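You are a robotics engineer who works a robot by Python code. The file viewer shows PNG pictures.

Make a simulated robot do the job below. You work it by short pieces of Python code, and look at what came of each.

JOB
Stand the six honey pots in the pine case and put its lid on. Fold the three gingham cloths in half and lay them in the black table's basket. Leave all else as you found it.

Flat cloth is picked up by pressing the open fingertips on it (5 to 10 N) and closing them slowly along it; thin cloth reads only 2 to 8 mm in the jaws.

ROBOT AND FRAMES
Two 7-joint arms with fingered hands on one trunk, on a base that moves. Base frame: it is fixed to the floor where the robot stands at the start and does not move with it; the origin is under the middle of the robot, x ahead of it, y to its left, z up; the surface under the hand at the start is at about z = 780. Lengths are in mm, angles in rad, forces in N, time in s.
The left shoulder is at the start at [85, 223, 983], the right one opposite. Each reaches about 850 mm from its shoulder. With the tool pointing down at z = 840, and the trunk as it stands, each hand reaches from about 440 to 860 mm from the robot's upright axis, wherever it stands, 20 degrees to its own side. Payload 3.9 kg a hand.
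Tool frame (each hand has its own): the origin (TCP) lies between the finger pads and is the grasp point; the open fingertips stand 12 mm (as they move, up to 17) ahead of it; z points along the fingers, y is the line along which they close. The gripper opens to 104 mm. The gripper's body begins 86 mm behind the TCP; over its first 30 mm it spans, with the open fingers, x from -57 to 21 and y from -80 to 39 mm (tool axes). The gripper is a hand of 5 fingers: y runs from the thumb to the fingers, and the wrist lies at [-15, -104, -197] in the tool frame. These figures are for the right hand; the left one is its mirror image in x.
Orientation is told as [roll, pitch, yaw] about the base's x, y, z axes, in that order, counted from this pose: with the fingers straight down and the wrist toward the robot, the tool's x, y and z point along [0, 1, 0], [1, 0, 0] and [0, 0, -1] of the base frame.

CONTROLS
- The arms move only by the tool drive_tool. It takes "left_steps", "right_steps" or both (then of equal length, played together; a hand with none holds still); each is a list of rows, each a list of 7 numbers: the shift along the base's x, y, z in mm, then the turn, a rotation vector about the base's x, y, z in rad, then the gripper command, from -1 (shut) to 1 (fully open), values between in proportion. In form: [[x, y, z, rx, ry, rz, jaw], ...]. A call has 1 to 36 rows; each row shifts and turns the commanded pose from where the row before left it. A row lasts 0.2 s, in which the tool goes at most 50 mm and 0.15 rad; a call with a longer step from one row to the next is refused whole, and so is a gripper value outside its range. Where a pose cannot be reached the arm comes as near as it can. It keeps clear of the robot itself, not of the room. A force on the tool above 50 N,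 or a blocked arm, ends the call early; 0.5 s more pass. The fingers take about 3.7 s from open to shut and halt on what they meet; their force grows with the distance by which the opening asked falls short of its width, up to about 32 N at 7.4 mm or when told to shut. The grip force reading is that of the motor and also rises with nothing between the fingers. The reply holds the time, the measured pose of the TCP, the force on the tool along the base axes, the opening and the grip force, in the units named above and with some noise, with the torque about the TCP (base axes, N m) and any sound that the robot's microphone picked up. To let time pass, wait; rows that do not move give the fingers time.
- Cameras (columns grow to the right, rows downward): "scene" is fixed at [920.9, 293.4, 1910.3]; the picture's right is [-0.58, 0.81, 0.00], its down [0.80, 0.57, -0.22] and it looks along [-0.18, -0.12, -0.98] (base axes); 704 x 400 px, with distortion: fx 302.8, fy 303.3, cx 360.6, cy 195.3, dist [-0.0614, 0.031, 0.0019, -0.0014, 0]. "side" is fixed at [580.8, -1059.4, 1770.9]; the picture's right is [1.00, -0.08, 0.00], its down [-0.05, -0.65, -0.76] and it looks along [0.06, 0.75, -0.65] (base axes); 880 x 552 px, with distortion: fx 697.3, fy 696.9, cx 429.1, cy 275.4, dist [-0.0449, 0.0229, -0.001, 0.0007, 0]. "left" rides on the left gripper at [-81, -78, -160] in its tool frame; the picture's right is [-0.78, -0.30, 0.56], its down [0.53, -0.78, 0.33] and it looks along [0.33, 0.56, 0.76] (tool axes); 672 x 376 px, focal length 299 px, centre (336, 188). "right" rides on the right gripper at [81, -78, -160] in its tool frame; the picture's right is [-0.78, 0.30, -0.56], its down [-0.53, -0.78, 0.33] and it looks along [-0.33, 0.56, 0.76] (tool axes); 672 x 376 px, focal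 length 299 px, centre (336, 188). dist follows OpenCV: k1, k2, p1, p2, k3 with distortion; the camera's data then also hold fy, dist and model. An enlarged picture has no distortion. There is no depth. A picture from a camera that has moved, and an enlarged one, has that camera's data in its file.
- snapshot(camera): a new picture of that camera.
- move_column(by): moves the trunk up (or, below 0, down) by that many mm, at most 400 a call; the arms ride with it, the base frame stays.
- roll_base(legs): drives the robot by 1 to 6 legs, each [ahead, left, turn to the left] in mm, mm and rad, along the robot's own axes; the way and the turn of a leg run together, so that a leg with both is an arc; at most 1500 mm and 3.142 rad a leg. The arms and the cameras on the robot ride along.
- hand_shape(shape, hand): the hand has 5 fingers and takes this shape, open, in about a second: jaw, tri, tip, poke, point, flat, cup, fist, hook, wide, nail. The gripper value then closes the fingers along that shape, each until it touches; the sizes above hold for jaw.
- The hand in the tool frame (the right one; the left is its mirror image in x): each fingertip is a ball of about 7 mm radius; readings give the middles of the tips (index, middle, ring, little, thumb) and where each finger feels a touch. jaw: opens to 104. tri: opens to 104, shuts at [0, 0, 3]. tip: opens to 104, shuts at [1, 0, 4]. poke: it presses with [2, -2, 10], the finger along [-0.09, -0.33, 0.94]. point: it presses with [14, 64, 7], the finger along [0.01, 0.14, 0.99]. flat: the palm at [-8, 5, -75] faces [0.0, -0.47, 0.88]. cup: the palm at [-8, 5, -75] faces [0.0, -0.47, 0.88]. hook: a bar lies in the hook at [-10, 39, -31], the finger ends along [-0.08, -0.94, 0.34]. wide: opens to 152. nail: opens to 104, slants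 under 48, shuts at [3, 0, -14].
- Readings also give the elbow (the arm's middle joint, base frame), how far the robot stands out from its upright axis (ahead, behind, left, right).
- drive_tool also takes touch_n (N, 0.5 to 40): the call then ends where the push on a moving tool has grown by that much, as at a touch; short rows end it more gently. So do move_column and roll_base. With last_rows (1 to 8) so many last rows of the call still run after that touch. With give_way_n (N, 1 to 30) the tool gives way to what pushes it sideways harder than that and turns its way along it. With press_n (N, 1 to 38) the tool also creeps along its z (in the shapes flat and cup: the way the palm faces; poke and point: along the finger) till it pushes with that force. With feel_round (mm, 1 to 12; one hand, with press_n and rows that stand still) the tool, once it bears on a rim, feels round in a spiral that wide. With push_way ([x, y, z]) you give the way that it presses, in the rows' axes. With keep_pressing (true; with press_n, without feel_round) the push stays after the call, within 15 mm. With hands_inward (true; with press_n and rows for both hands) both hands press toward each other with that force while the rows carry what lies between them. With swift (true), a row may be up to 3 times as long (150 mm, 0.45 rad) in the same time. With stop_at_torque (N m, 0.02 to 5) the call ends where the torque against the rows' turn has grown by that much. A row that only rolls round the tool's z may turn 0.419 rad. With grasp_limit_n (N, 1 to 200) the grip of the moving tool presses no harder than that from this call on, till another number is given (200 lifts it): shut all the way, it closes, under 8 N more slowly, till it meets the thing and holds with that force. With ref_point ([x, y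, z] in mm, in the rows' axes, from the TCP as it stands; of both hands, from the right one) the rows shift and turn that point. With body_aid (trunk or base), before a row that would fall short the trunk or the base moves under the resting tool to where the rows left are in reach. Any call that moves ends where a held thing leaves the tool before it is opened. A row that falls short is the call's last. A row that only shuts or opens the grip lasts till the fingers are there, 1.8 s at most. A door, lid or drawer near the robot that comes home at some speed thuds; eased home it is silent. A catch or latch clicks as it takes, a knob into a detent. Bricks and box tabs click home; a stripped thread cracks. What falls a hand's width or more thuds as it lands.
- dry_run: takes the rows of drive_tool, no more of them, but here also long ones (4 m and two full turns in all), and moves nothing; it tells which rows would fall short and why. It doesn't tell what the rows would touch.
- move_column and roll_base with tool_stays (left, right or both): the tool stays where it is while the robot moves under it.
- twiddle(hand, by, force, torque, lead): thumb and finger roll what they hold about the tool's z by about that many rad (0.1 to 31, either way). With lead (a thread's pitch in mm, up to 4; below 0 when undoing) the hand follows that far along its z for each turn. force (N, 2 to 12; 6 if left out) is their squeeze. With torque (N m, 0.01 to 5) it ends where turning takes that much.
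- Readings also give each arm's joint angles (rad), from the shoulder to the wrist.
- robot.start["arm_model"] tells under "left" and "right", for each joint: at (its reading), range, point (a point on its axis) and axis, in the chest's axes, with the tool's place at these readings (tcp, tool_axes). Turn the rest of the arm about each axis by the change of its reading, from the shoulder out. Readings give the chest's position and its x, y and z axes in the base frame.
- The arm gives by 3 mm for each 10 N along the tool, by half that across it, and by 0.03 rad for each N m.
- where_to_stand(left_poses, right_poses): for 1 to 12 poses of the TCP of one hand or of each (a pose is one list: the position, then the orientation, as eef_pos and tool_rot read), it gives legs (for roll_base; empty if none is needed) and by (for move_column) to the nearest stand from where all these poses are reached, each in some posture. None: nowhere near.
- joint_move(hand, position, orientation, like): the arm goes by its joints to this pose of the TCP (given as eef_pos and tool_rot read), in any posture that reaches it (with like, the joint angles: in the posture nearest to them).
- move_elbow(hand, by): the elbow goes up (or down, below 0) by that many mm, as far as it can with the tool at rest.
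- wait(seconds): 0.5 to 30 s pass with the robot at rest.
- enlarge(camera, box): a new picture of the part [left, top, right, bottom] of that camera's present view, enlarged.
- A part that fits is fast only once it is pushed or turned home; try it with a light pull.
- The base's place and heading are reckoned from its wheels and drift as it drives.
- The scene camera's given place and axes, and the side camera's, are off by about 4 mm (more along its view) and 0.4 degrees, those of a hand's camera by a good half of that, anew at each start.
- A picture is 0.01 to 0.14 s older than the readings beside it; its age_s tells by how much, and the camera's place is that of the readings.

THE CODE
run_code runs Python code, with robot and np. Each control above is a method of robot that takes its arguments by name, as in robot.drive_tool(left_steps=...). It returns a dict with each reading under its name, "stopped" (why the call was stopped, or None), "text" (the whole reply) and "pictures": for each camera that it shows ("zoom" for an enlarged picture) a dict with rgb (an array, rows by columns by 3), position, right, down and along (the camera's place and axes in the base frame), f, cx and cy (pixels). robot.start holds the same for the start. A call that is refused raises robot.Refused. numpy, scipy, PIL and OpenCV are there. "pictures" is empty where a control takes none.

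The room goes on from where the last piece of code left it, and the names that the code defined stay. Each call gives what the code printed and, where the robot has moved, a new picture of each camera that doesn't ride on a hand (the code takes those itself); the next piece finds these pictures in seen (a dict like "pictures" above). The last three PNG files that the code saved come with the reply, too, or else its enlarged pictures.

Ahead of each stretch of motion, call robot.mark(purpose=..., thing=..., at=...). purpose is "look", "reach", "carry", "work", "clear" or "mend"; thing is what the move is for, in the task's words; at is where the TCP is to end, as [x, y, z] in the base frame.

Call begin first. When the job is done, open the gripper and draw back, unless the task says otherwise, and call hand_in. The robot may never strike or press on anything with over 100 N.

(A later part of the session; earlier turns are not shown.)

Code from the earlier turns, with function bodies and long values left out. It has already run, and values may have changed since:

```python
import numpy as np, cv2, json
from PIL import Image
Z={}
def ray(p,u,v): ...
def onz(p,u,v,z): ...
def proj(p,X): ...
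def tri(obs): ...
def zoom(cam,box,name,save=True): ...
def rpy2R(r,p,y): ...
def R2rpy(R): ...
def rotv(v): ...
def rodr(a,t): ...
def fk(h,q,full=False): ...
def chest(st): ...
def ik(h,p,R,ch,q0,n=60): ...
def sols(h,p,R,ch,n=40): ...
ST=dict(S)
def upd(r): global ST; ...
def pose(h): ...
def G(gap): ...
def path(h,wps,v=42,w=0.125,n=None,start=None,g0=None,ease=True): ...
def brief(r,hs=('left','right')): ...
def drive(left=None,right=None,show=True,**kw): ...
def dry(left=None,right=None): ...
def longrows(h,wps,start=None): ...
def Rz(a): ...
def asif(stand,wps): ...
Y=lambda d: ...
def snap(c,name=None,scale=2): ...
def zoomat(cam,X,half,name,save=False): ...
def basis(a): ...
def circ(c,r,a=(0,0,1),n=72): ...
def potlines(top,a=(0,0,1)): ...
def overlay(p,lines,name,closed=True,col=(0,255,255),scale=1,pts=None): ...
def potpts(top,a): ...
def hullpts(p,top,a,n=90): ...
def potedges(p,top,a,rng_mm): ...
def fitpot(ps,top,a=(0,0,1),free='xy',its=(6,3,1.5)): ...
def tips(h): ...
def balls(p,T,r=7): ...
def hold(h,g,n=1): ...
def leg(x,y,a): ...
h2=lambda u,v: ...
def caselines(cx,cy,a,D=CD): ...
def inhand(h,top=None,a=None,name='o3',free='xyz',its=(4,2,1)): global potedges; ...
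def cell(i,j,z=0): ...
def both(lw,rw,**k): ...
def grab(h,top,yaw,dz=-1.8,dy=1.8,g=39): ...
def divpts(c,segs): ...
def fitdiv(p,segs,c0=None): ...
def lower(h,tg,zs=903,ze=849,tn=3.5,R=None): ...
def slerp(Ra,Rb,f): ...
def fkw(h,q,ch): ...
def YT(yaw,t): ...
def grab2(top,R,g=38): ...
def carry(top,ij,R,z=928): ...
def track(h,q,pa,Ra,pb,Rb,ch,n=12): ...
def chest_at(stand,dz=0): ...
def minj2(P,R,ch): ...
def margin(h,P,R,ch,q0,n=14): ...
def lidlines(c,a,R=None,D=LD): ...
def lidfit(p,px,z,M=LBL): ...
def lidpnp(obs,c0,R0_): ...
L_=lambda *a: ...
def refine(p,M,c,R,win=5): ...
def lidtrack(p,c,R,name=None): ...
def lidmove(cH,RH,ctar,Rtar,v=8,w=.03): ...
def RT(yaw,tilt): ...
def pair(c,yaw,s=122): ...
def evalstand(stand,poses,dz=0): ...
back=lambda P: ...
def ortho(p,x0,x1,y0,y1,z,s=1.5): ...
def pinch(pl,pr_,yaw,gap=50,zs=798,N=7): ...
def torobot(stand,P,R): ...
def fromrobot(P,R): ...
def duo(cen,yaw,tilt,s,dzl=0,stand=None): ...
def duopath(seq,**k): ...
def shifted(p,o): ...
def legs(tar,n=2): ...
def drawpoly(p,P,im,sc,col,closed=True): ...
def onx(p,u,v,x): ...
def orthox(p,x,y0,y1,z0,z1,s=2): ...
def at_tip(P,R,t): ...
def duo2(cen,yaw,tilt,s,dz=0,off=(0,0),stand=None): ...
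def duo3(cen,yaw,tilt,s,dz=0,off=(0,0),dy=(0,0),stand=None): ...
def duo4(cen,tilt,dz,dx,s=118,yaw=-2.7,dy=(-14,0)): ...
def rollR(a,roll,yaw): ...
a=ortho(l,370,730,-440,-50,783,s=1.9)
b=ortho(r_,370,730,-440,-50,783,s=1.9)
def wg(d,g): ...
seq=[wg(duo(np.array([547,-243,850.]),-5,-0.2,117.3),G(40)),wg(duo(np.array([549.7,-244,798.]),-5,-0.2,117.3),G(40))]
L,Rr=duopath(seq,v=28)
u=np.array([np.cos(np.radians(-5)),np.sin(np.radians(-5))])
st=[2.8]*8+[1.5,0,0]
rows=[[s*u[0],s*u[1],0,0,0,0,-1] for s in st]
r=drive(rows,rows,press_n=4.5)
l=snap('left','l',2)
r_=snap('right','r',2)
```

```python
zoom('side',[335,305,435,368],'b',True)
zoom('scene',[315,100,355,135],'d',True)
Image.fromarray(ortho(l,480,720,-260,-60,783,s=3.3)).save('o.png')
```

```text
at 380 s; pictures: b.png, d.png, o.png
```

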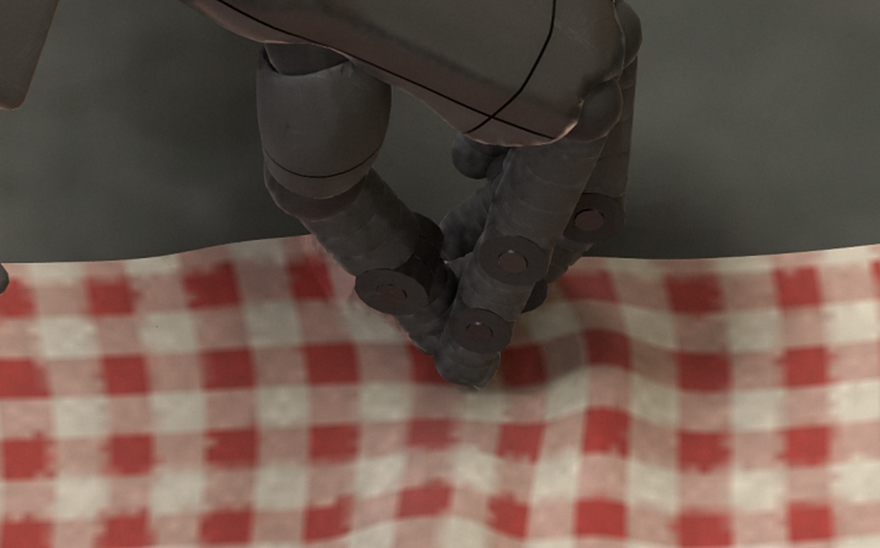

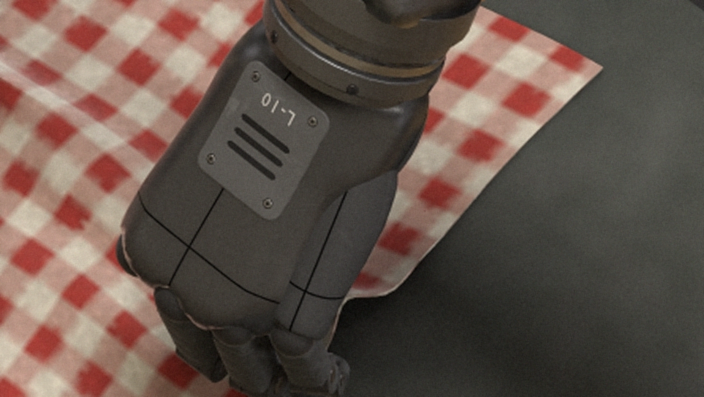

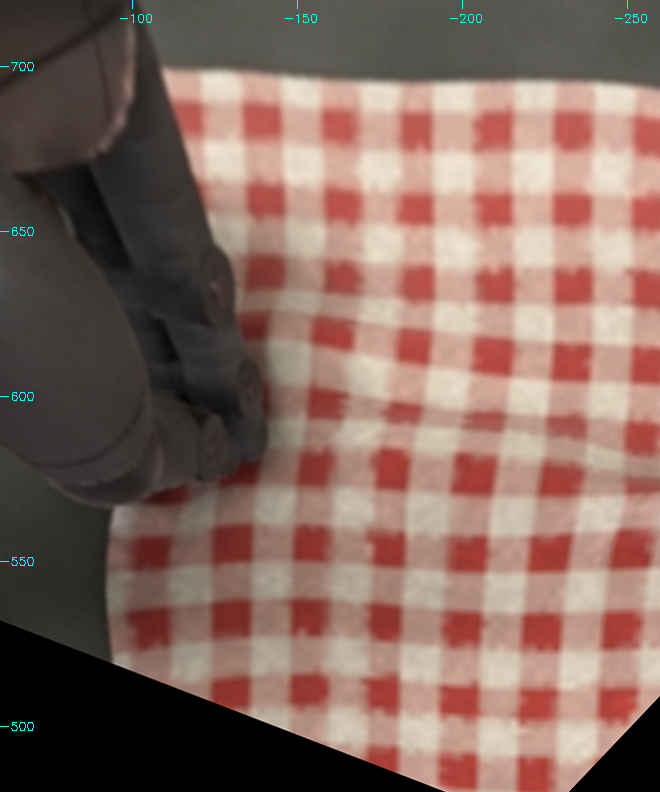

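```python
robot.mark(purpose='mend',thing='red gingham cloth',at=[573,-131,792])
Rl=RT(-5.5,0.8)
rows=path('left',[((582,-129.5,802),Rl,G(12)),((576,-130.3,805),Rl,G(34)),((573,-130.7,801),Rl,G(40)),((573,-130.7,797.5),Rl,G(40))],n=8,ease=False)
rows+=hold('',G(40),2)
r=drive(rows);M0=np.array(r['left_moment']);F0=np.array(r['left_contact_force'])
r=drive(hold('',G(40),8),press_n=5.5)
print(r['left_fingertips'],'dM',np.array(r['left_moment'])-M0,'dF',np.array(r['left_contact_force'])-F0)
l=snap('left','l',2)
zoom('side',[335,305,435,368],'b',True)
Image.fromarray(ortho(l,480,720,-260,-60,783,s=3.3)).save('o.png')
```

```text
t 382.1 stopped: None
left [573.8, -130.9, 797.1] [0.005, -0.014, -0.096] F [0.2, 0.1, 0.1] M [-0.02, 0.07, 0.0] gap 41.2 grip 0.0 q [-0.768, 2.339, 0.869, 1.951, 1.101, -1.134, 1.653]
  > left_mean force: [0.04, -0.11, 0.17]
  > right_mean force: [-2.56, 0.84, 5.34]
  > left joints allow a turn about the tool's z of: [2.618, -1.047]
t 383.9 stopped: None
left [573.3, -131.3, 793.4] [0.003, -0.01, -0.096] F [0.3, 0.2, 5.3] M [0.03, 0.26, 0.0] gap 40.5 grip 0.1 q [-0.777, 2.342, 0.866, 1.948, 1.096, -1.127, 1.658]
  > left_mean force: [0.05, 0.0, 4.48]
  > right_mean force: [-2.19, 0.92, 5.2]
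  > left joints allow a turn about the tool's z of: [2.618, -1.047]
[[-6.3, 27.4, 3.7], [11.5, 27.4, 3.9], [26.8, 26.3, 0.2], [43.0, 28.4, -12.3], [-0.3, -27.3, 2.9]] dM [0.05 0.19 0.  ] dF [0.1 0.1 5.2]
at 384 s; pictures: scene, side, l.png, b.png, o.png
```

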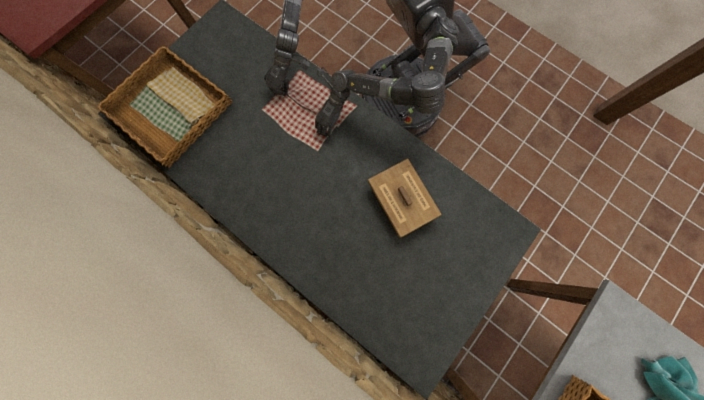

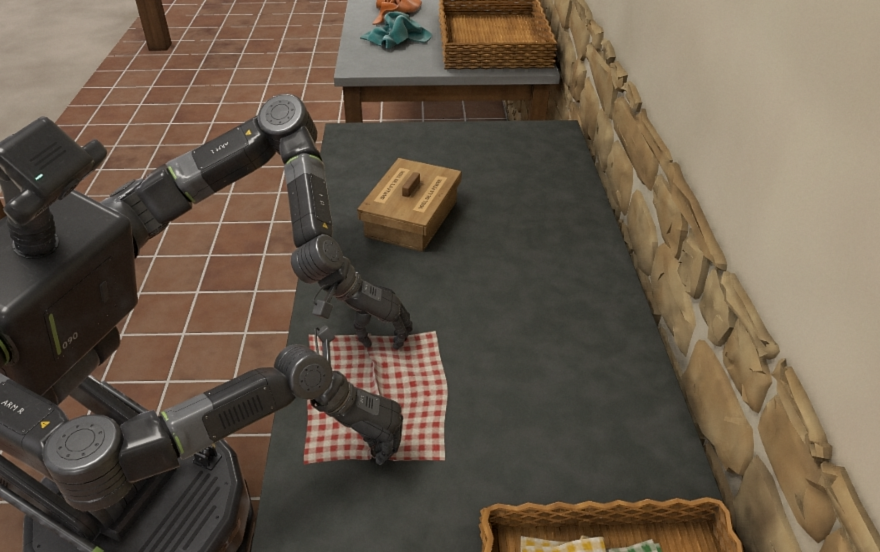

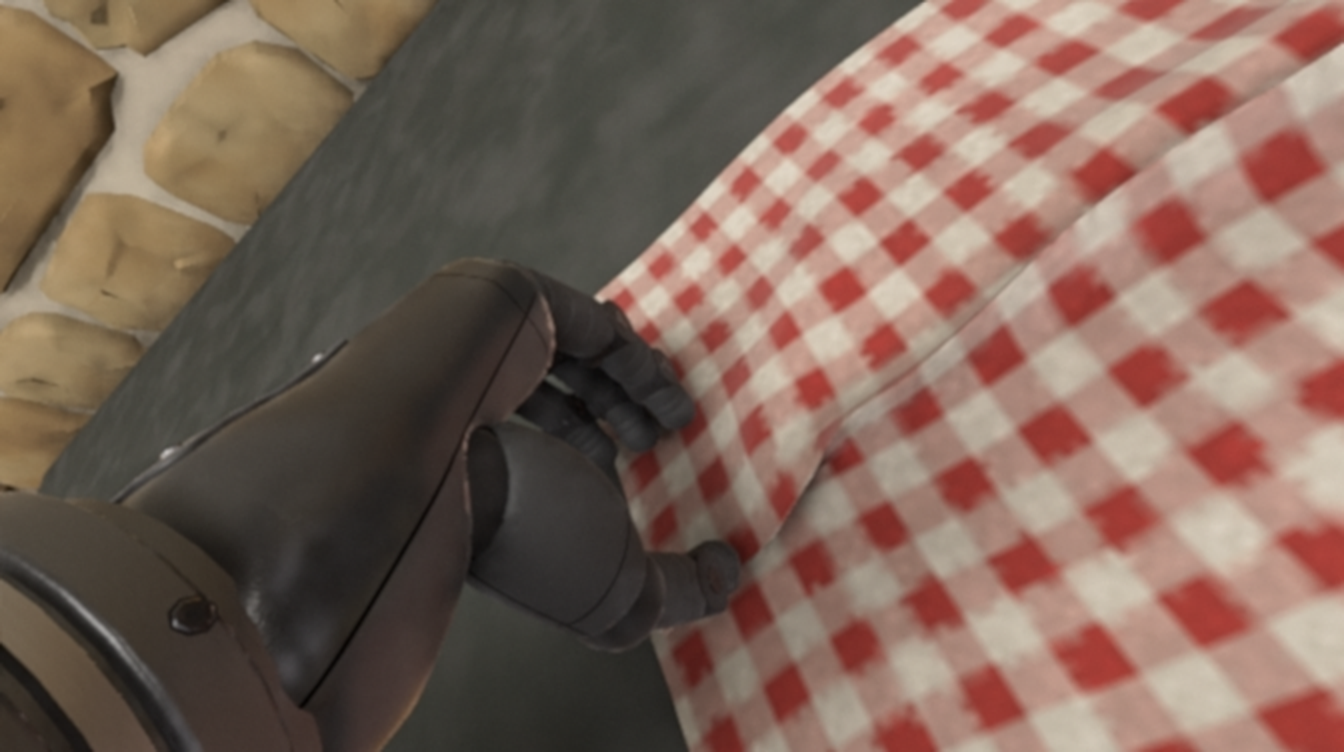

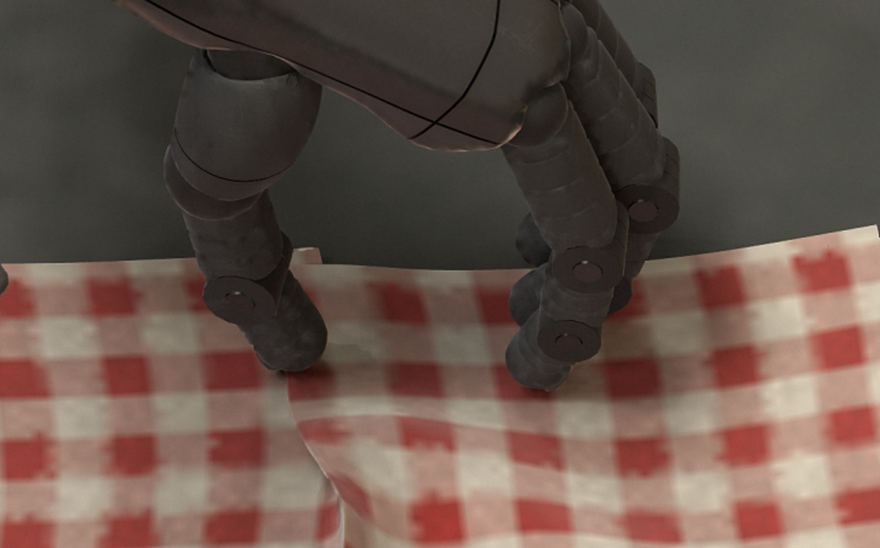

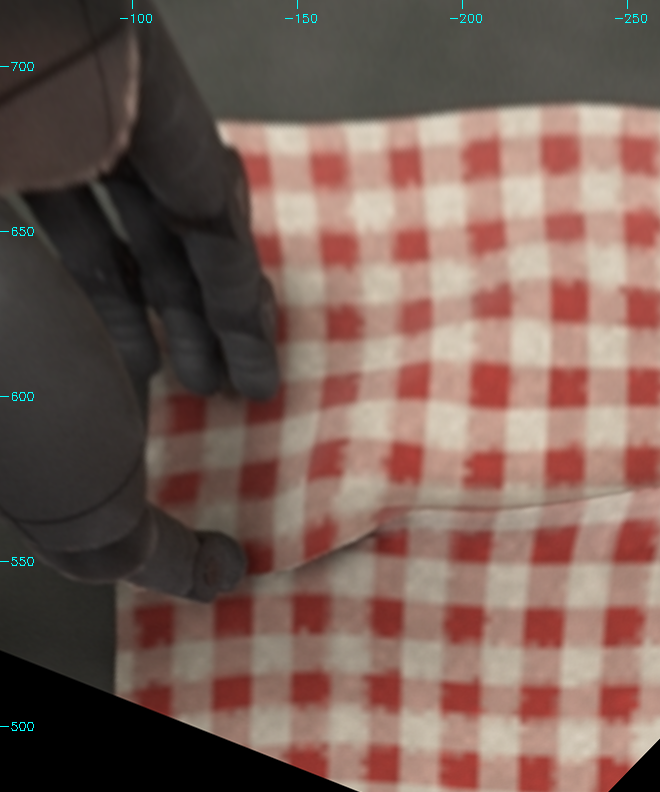

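```python
robot.mark(purpose='mend',thing='red gingham cloth',at=[555,-129,792])
Rl=RT(-4,0.5)
rows=path('left',[((573,-131.2,806),Rl,G(40)),((567,-130.5,816),Rl,G(32)),((557,-129.5,818),Rl,G(25))],n=6,ease=False)
r=drive(rows)
l=snap('left','l',2)
zoom('side',[325,305,425,368],'b',True)
Image.fromarray(ortho(l,480,720,-260,-60,783,s=3.3)).save('o.png')
```

```text
t 385.6 stopped: None
left [557.0, -128.8, 815.5] [-0.002, -0.012, -0.073] F [0.4, 0.5, 0.4] M [-0.06, 0.12, -0.02] gap 25.0 grip 0.2 q [-0.712, 2.328, 0.876, 2.011, 1.138, -1.185, 1.684]
  > left joints allow a turn about the tool's z of: [2.967, -1.047]
at 386 s; pictures: scene, side, l.png, b.png, o.png
```

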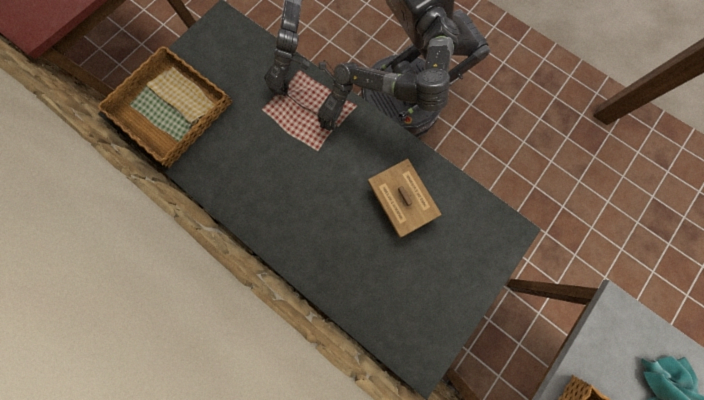

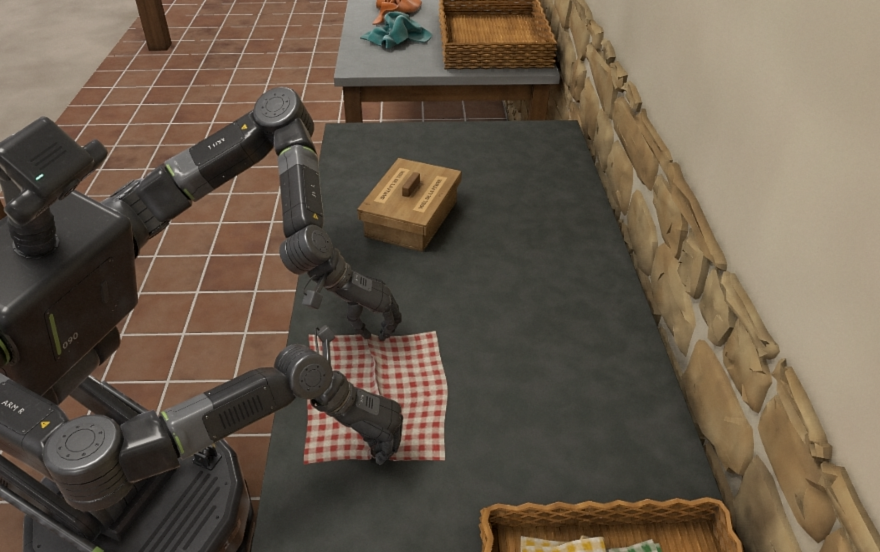

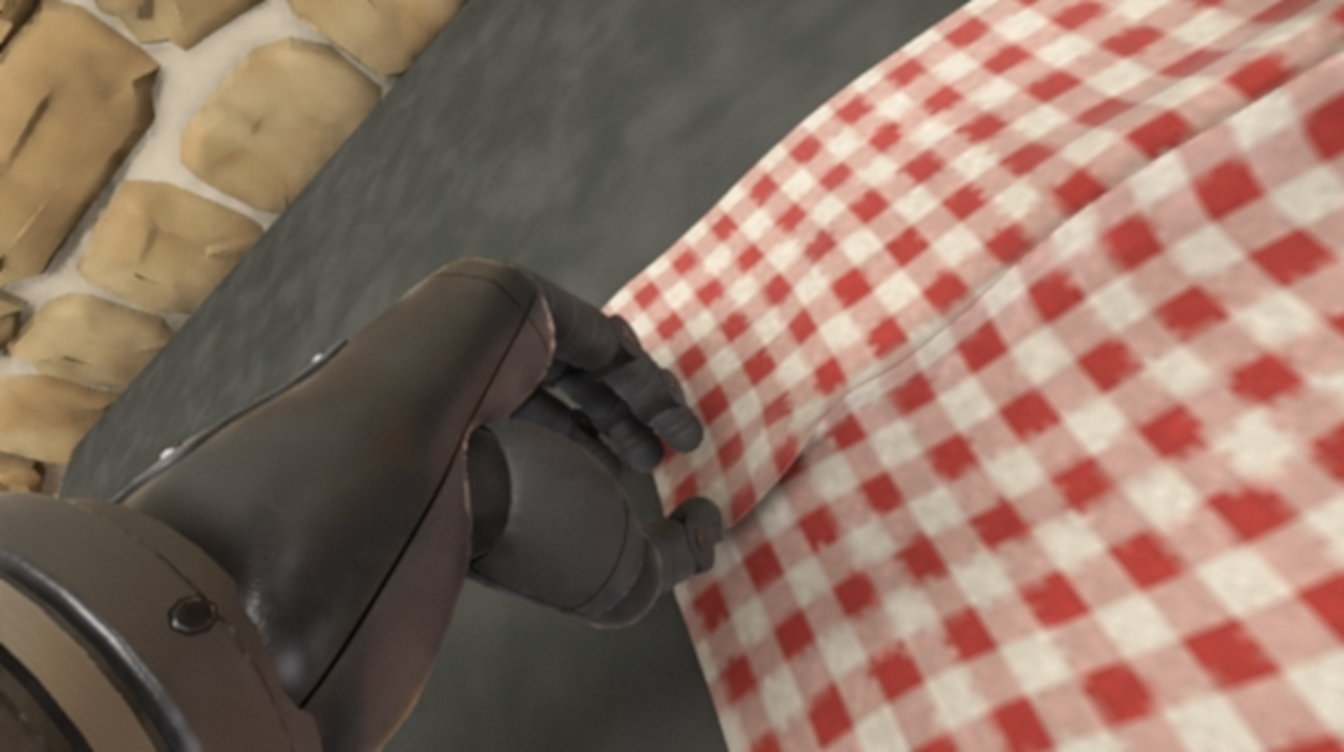

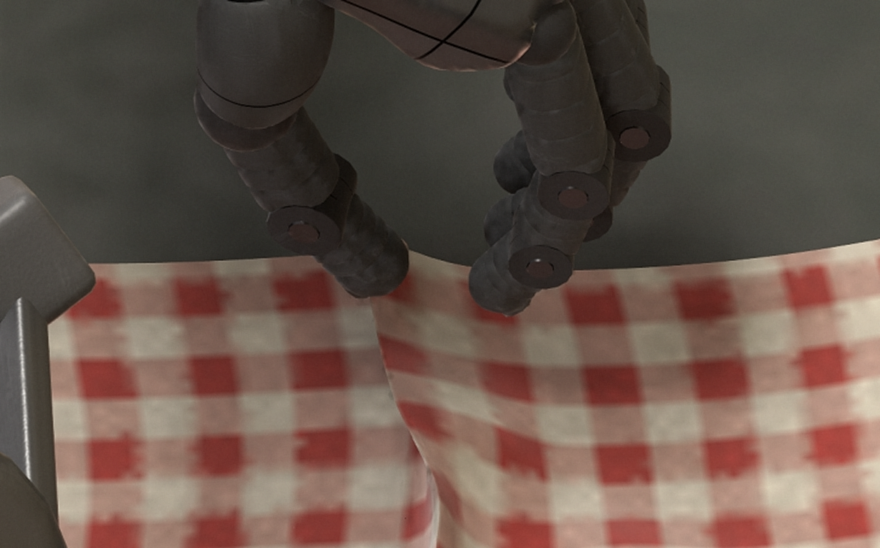

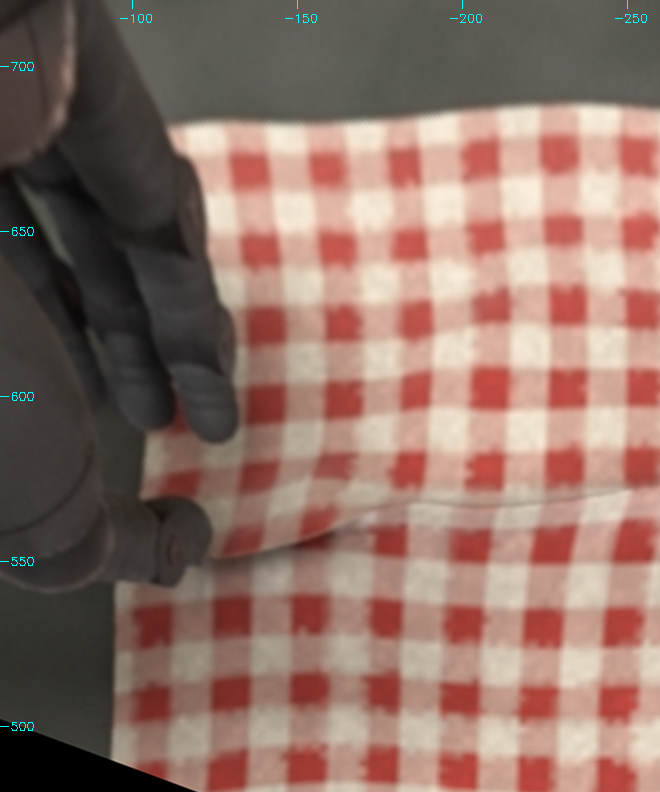

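```python
r=robot.snapshot(camera='left');print(r['text'][:900])
print(np.round(rows,3))
```

```text
taken
[[-0.06  0.02  5.83 -0.    0.    0.02 -0.23]
 [-0.19  0.06  5.83 -0.    0.    0.01 -0.23]
 [-1.44  0.2   5.59 -0.    0.    0.   -0.27]
 [-3.48  0.39  4.62  0.    0.    0.   -0.36]
 [-5.37  0.56  2.1   0.    0.    0.   -0.45]
 [-5.76  0.56  0.63  0.    0.    0.   -0.52]]
at 386 s; pictures: none, as the robot has not moved
```

```python
print(robot.dry_run(left_steps=[[0,0,-20,0,0,0,G(25)]])['text'])
p=Z['b']
for nm,P in [('thumb25',[537,-127,812.5]),('index25',[576,-136,812]),('row7',[533,-130,783])]:
    print(nm,proj(p,np.array([P])-[9,-5,0]))
```

```text
every row is in reach
left fingertips at the last pose, as now bent (base frame): [[574.0, -136.0, 792.0], [577.0, -119.0, 792.0], [579.0, -104.0, 795.0], [582.0, -89.0, 807.0], [542.0, -128.0, 793.0]]
thumb25 [[319.26 267.8 ]]
index25 [[497.97 288.26]]
row7 [[309.86 371.04]]
at 386 s; pictures: scene, side
```

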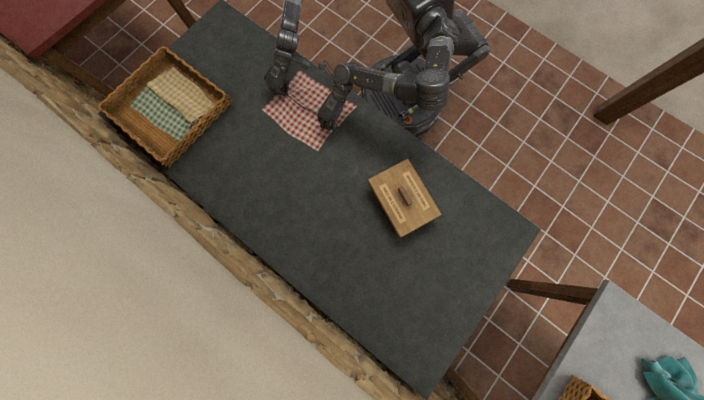

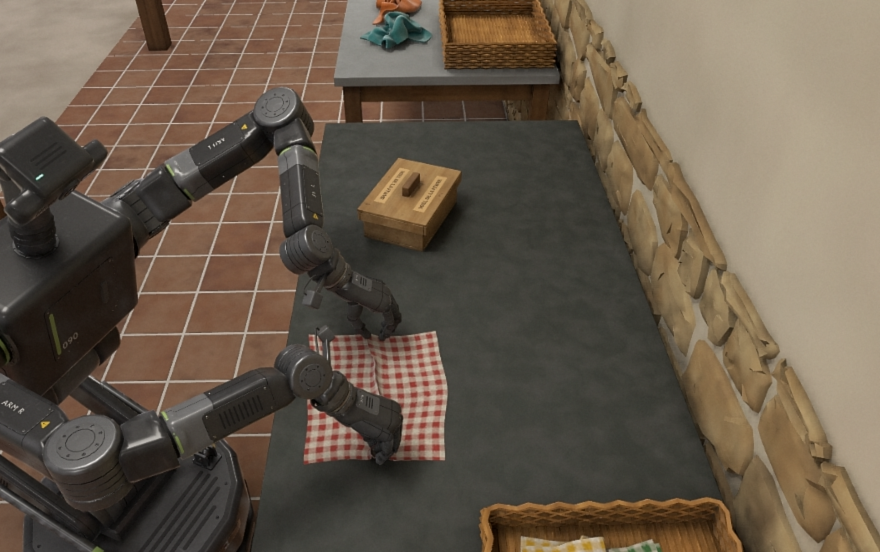

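```python
Rl=RT(-4.5,0.4)
rows=[[-1.5,0,0,0,0,0,G(27)],[-1,0,-1,0,0,0,G(27)],[0,0,-4,0,0,0,G(27)],[0,0,-6,0,0,0,G(27)],[0,0,-6,0,0,0,G(27)],[0,0,-3,0,0,0,G(27)]]
r=drive(rows);M0=np.array(r['left_moment']);F0=np.array(r['left_contact_force'])
r=drive(hold('',G(27),8),press_n=5.5)
print(r['left_fingertips'],'dM',np.array(r['left_moment'])-M0,'dF',np.array(r['left_contact_force'])-F0)
l=snap('left','l',2)
zoom('side',[325,305,425,368],'b',True)
Image.fromarray(ortho(l,480,720,-260,-60,783,s=3.3)).save('o.png')
```

```text
t 387.1 stopped: None
left [554.9, -128.7, 795.7] [-0.002, -0.012, -0.072] F [0.2, 0.4, 0.3] M [-0.05, 0.08, -0.02] gap 26.5 grip 0.0 q [-0.749, 2.335, 0.857, 2.019, 1.089, -1.168, 1.731]
  > left joints allow a turn about the tool's z of: [2.967, -1.047]
t 388.9 stopped: None
left [554.9, -129.5, 792.6] [-0.004, -0.011, -0.073] F [-0.3, 0.6, 5.6] M [0.01, 0.2, 0.0] gap 27.2 grip 0.0 q [-0.757, 2.339, 0.855, 2.016, 1.082, -1.161, 1.735]
  > left_mean force: [-0.28, 0.54, 4.64]
  > left_touch: [-, -, -, -, [-3.0, -24.6, 11.7]]
  > right_mean force: [-2.18, 0.91, 5.25]
  > left joints allow a turn about the tool's z of: [2.967, -1.047]
[[-6.0, 19.4, 3.8], [10.9, 21.3, 4.7], [26.9, 20.7, 0.5], [42.6, 22.8, -12.3], [-0.2, -21.9, 2.5]] dM [0.06 0.12 0.02] dF [-0.5  0.2  5.3]
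at 389 s; pictures: scene, side, l.png, b.png, o.png
```

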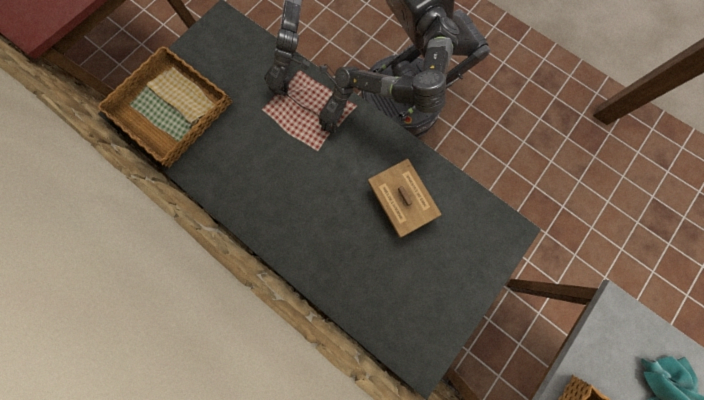

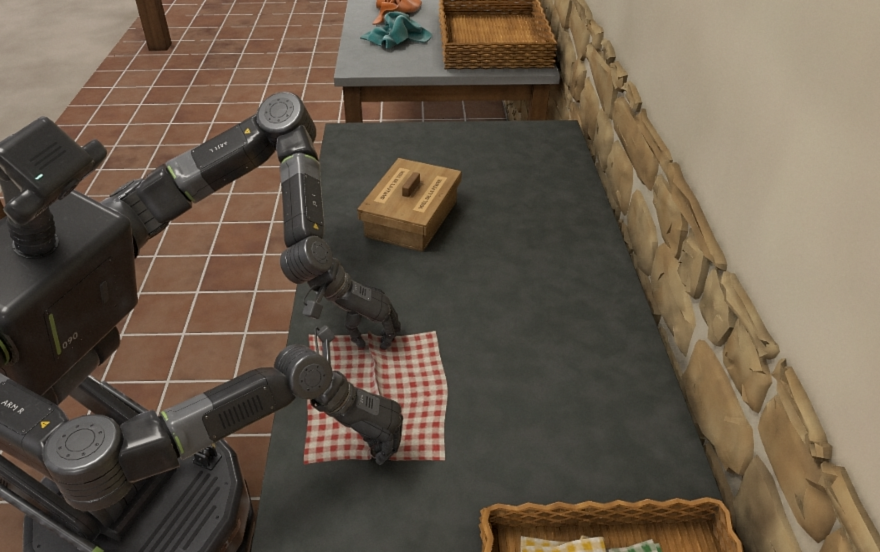

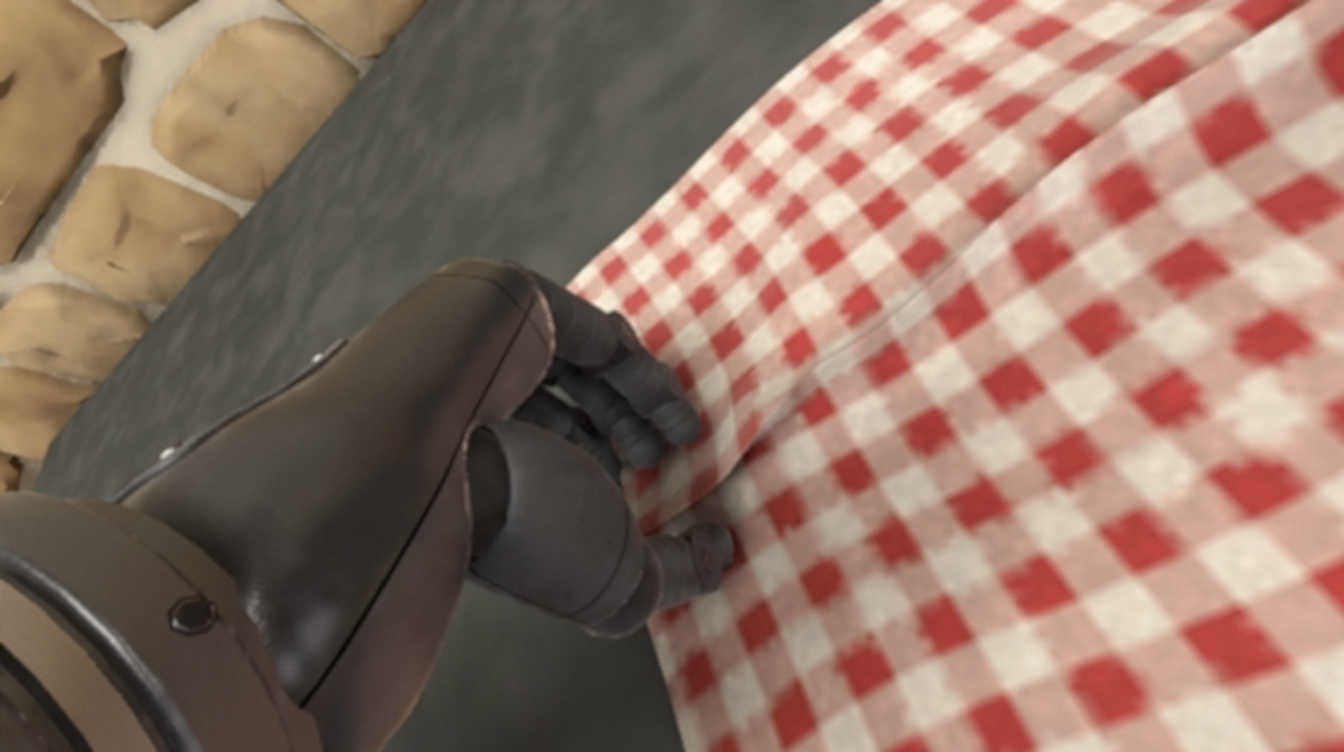

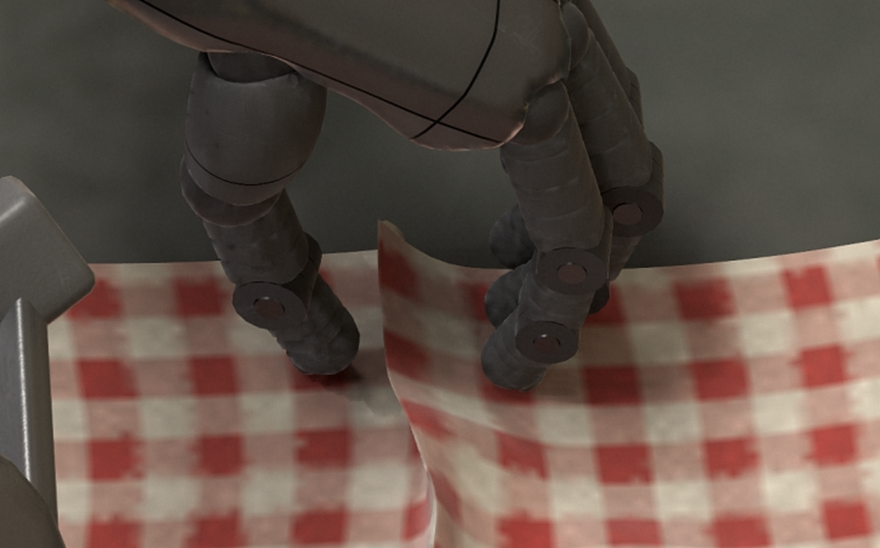

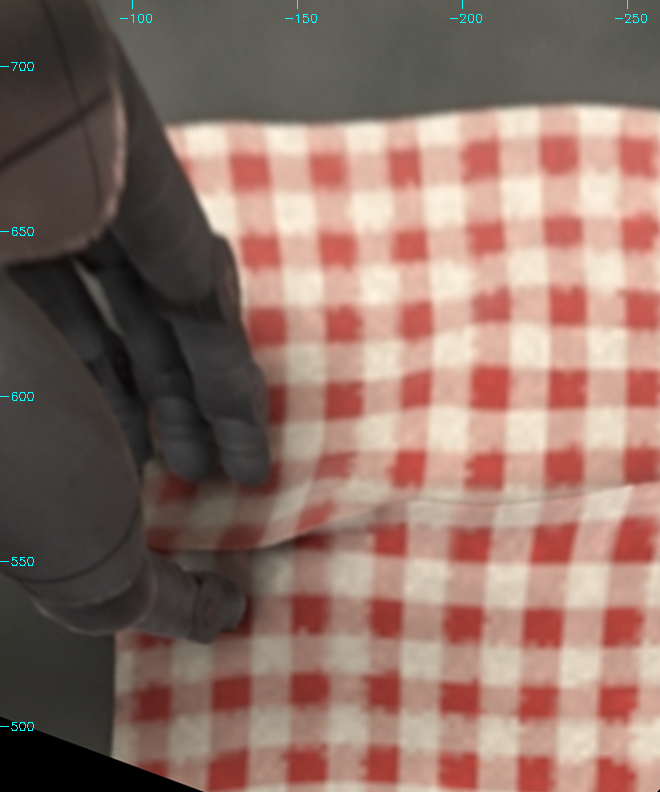

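```python
robot.mark(purpose='work',thing='red gingham cloth',at=[568,-130,793])
u=np.array([np.cos(np.radians(-4.5)),np.sin(np.radians(-4.5))])
st=[2.6]*5+[1,0,0,0]
rows=[[s*u[0],s*u[1],0,0,0,0,-1] for s in st]
r=drive(rows,press_n=5.5)
print(r['left_fingertips'],r['right_fingertips'])
l=snap('left','l',2)
zoom('side',[290,305,470,475],'b',True)
zoom('scene',[250,55,370,160],'c',False)
Image.fromarray(ortho(Z['c'],360,720,-430,-40,783,s=2.2)).save('o.png')
```

```text
t 391.2 stopped: None
left [568.4, -130.8, 791.7] [-0.005, -0.012, -0.073] F [-0.2, -0.5, 5.0] M [-0.07, 0.16, 0.01] gap 0.0 grip 32.0 q [-0.768, 2.346, 0.852, 1.969, 1.087, -1.134, 1.707]
  > left_mean force: [-0.8, -0.35, 4.41]
  > right_mean force: [-2.18, 0.99, 5.23]
  > left joints allow a turn about the tool's z of: [2.793, -1.047]
[[-5.6, 1.2, 2.5], [11.3, -2.0, 2.2], [27.6, -1.2, 0.8], [43.0, 1.8, -12.2], [0.3, -13.0, 1.8]] [[4.5, -1.4, 2.7], [-11.1, -3.4, 1.2], [-28.8, -0.3, 0.3], [-43.0, 1.7, -11.5], [0.8, -12.4, 2.2]]
at 391 s; pictures: scene, side, l.png, b.png, o.png
```

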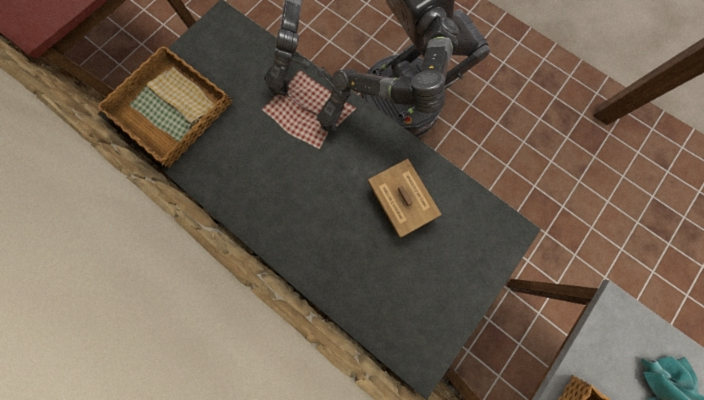

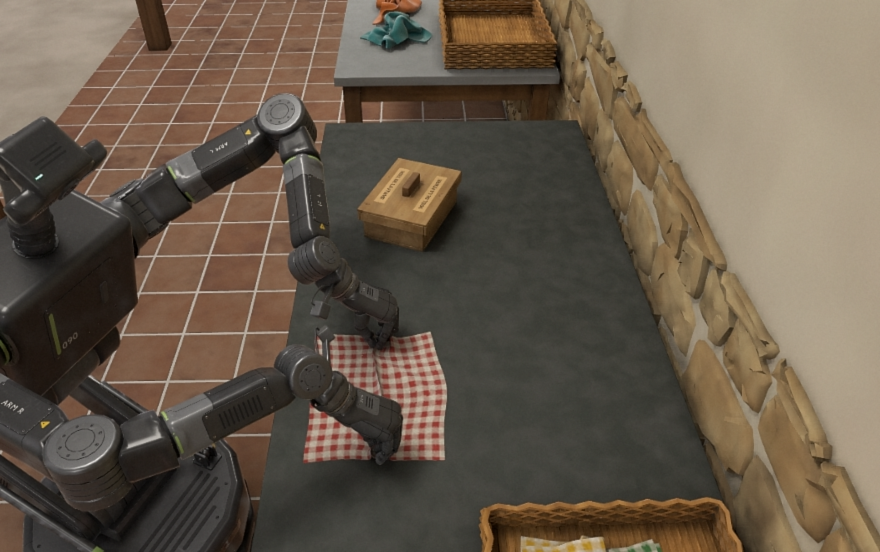

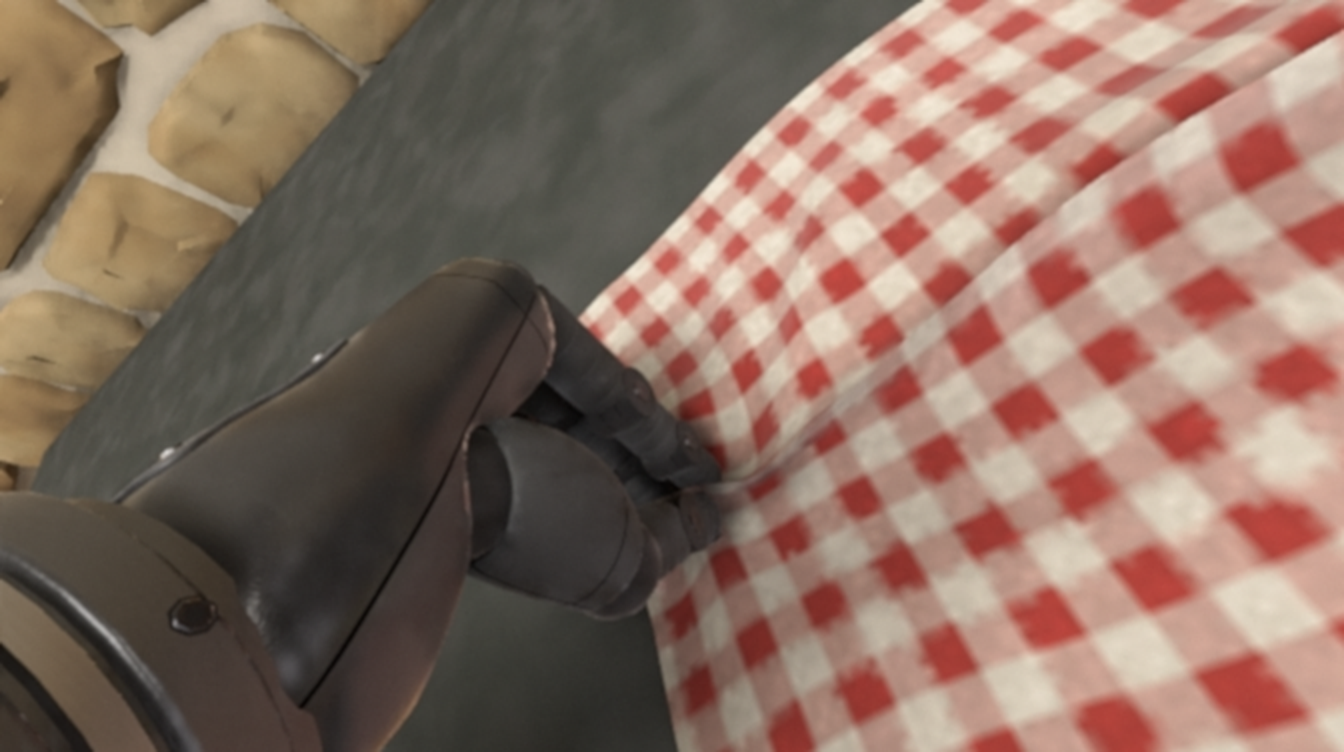

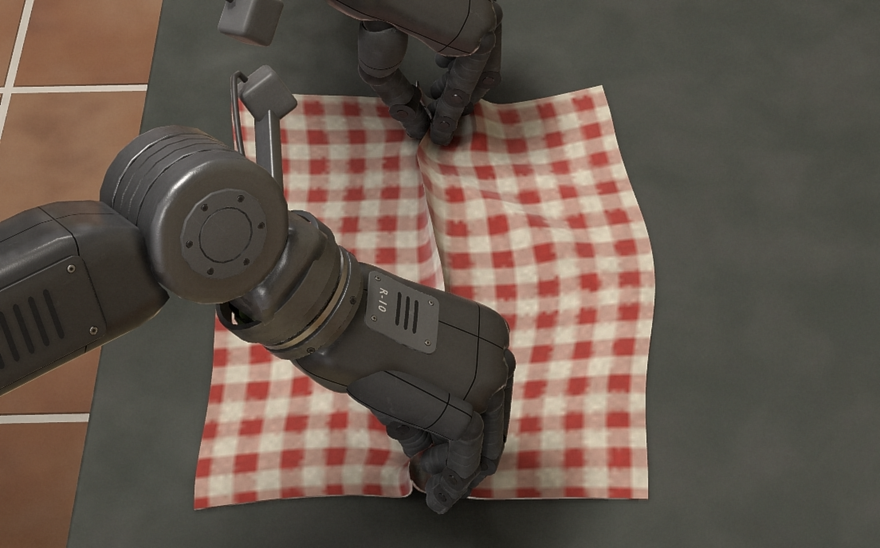

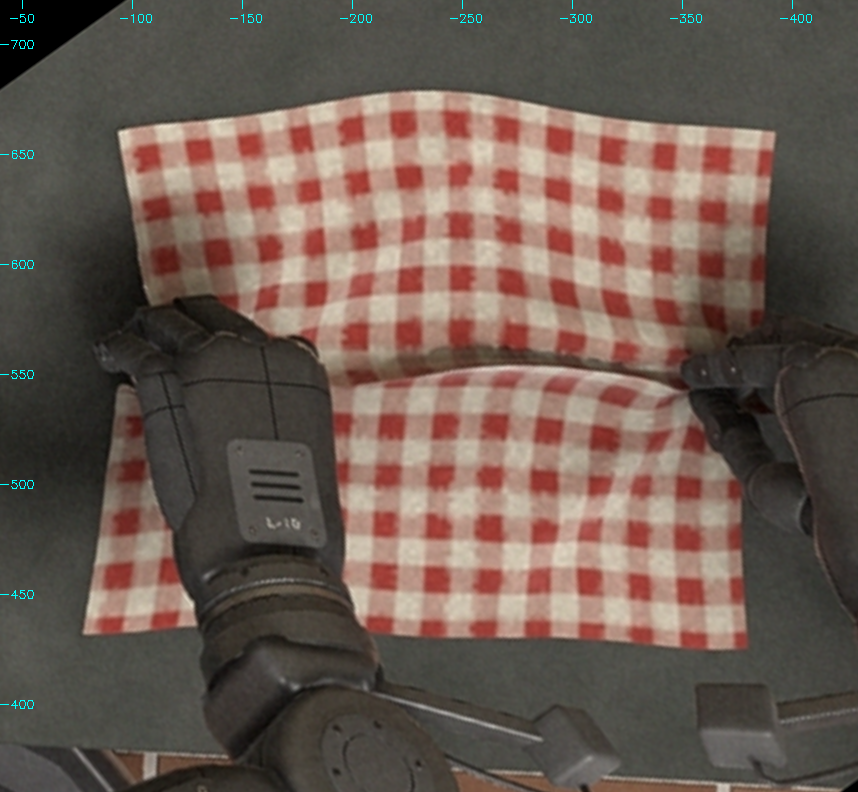

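```python
robot.mark(purpose='work',thing='red gingham cloth',at=[566,-246,975])
seq=[duo(np.array([565.7,-246.5,815.]),-1.8,0.2,116),duo(np.array([566,-246.5,880.]),-2.5,3,117),duo(np.array([572,-246.5,972.]),-3,14,117.3)]
# keep each hand's own yaw at first, slow start
L,Rr=duopath(seq,v=15,w=.06);print(len(L),np.round(L[:4],2))
drive(L,Rr)
l=snap('left','l',2);r_=snap('right','r',2)
zoom('side',[280,240,480,440],'b',True)
```

```text
15 [[ 0.2   0.04  4.55  0.    0.    0.01 -1.  ]
 [ 0.42  0.1   9.92  0.    0.    0.02 -1.  ]
 [ 0.48  0.16 13.78  0.    0.    0.01 -1.  ]
 [ 0.37  0.22 13.78 -0.   -0.01 -0.   -1.  ]]
t 394.8 stopped: None
left [579.0, -129.3, 969.7] [0.009, -0.243, -0.052] F [0.1, -0.3, -0.2] M [-0.01, 0.04, 0.01] gap 0.0 grip 32.4 q [-0.428, 2.356, 0.941, 1.972, 1.229, -1.328, 1.564]
right [566.4, -363.9, 969.5] [-0.007, -0.243, -0.052] F [-0.4, 0.7, -0.3] M [-0.04, -0.06, -0.03] gap 0.0 grip 32.6 q [2.075, 0.25, -1.477, 1.328, -1.967, 1.091, -2.374]
  > left joints allow a turn about the tool's z of: [2.793, -0.873]
  > right joints allow a turn about the tool's z of: [1.571, -0.349]
at 396 s; pictures: scene, side, l.png, r.png, b.png
```

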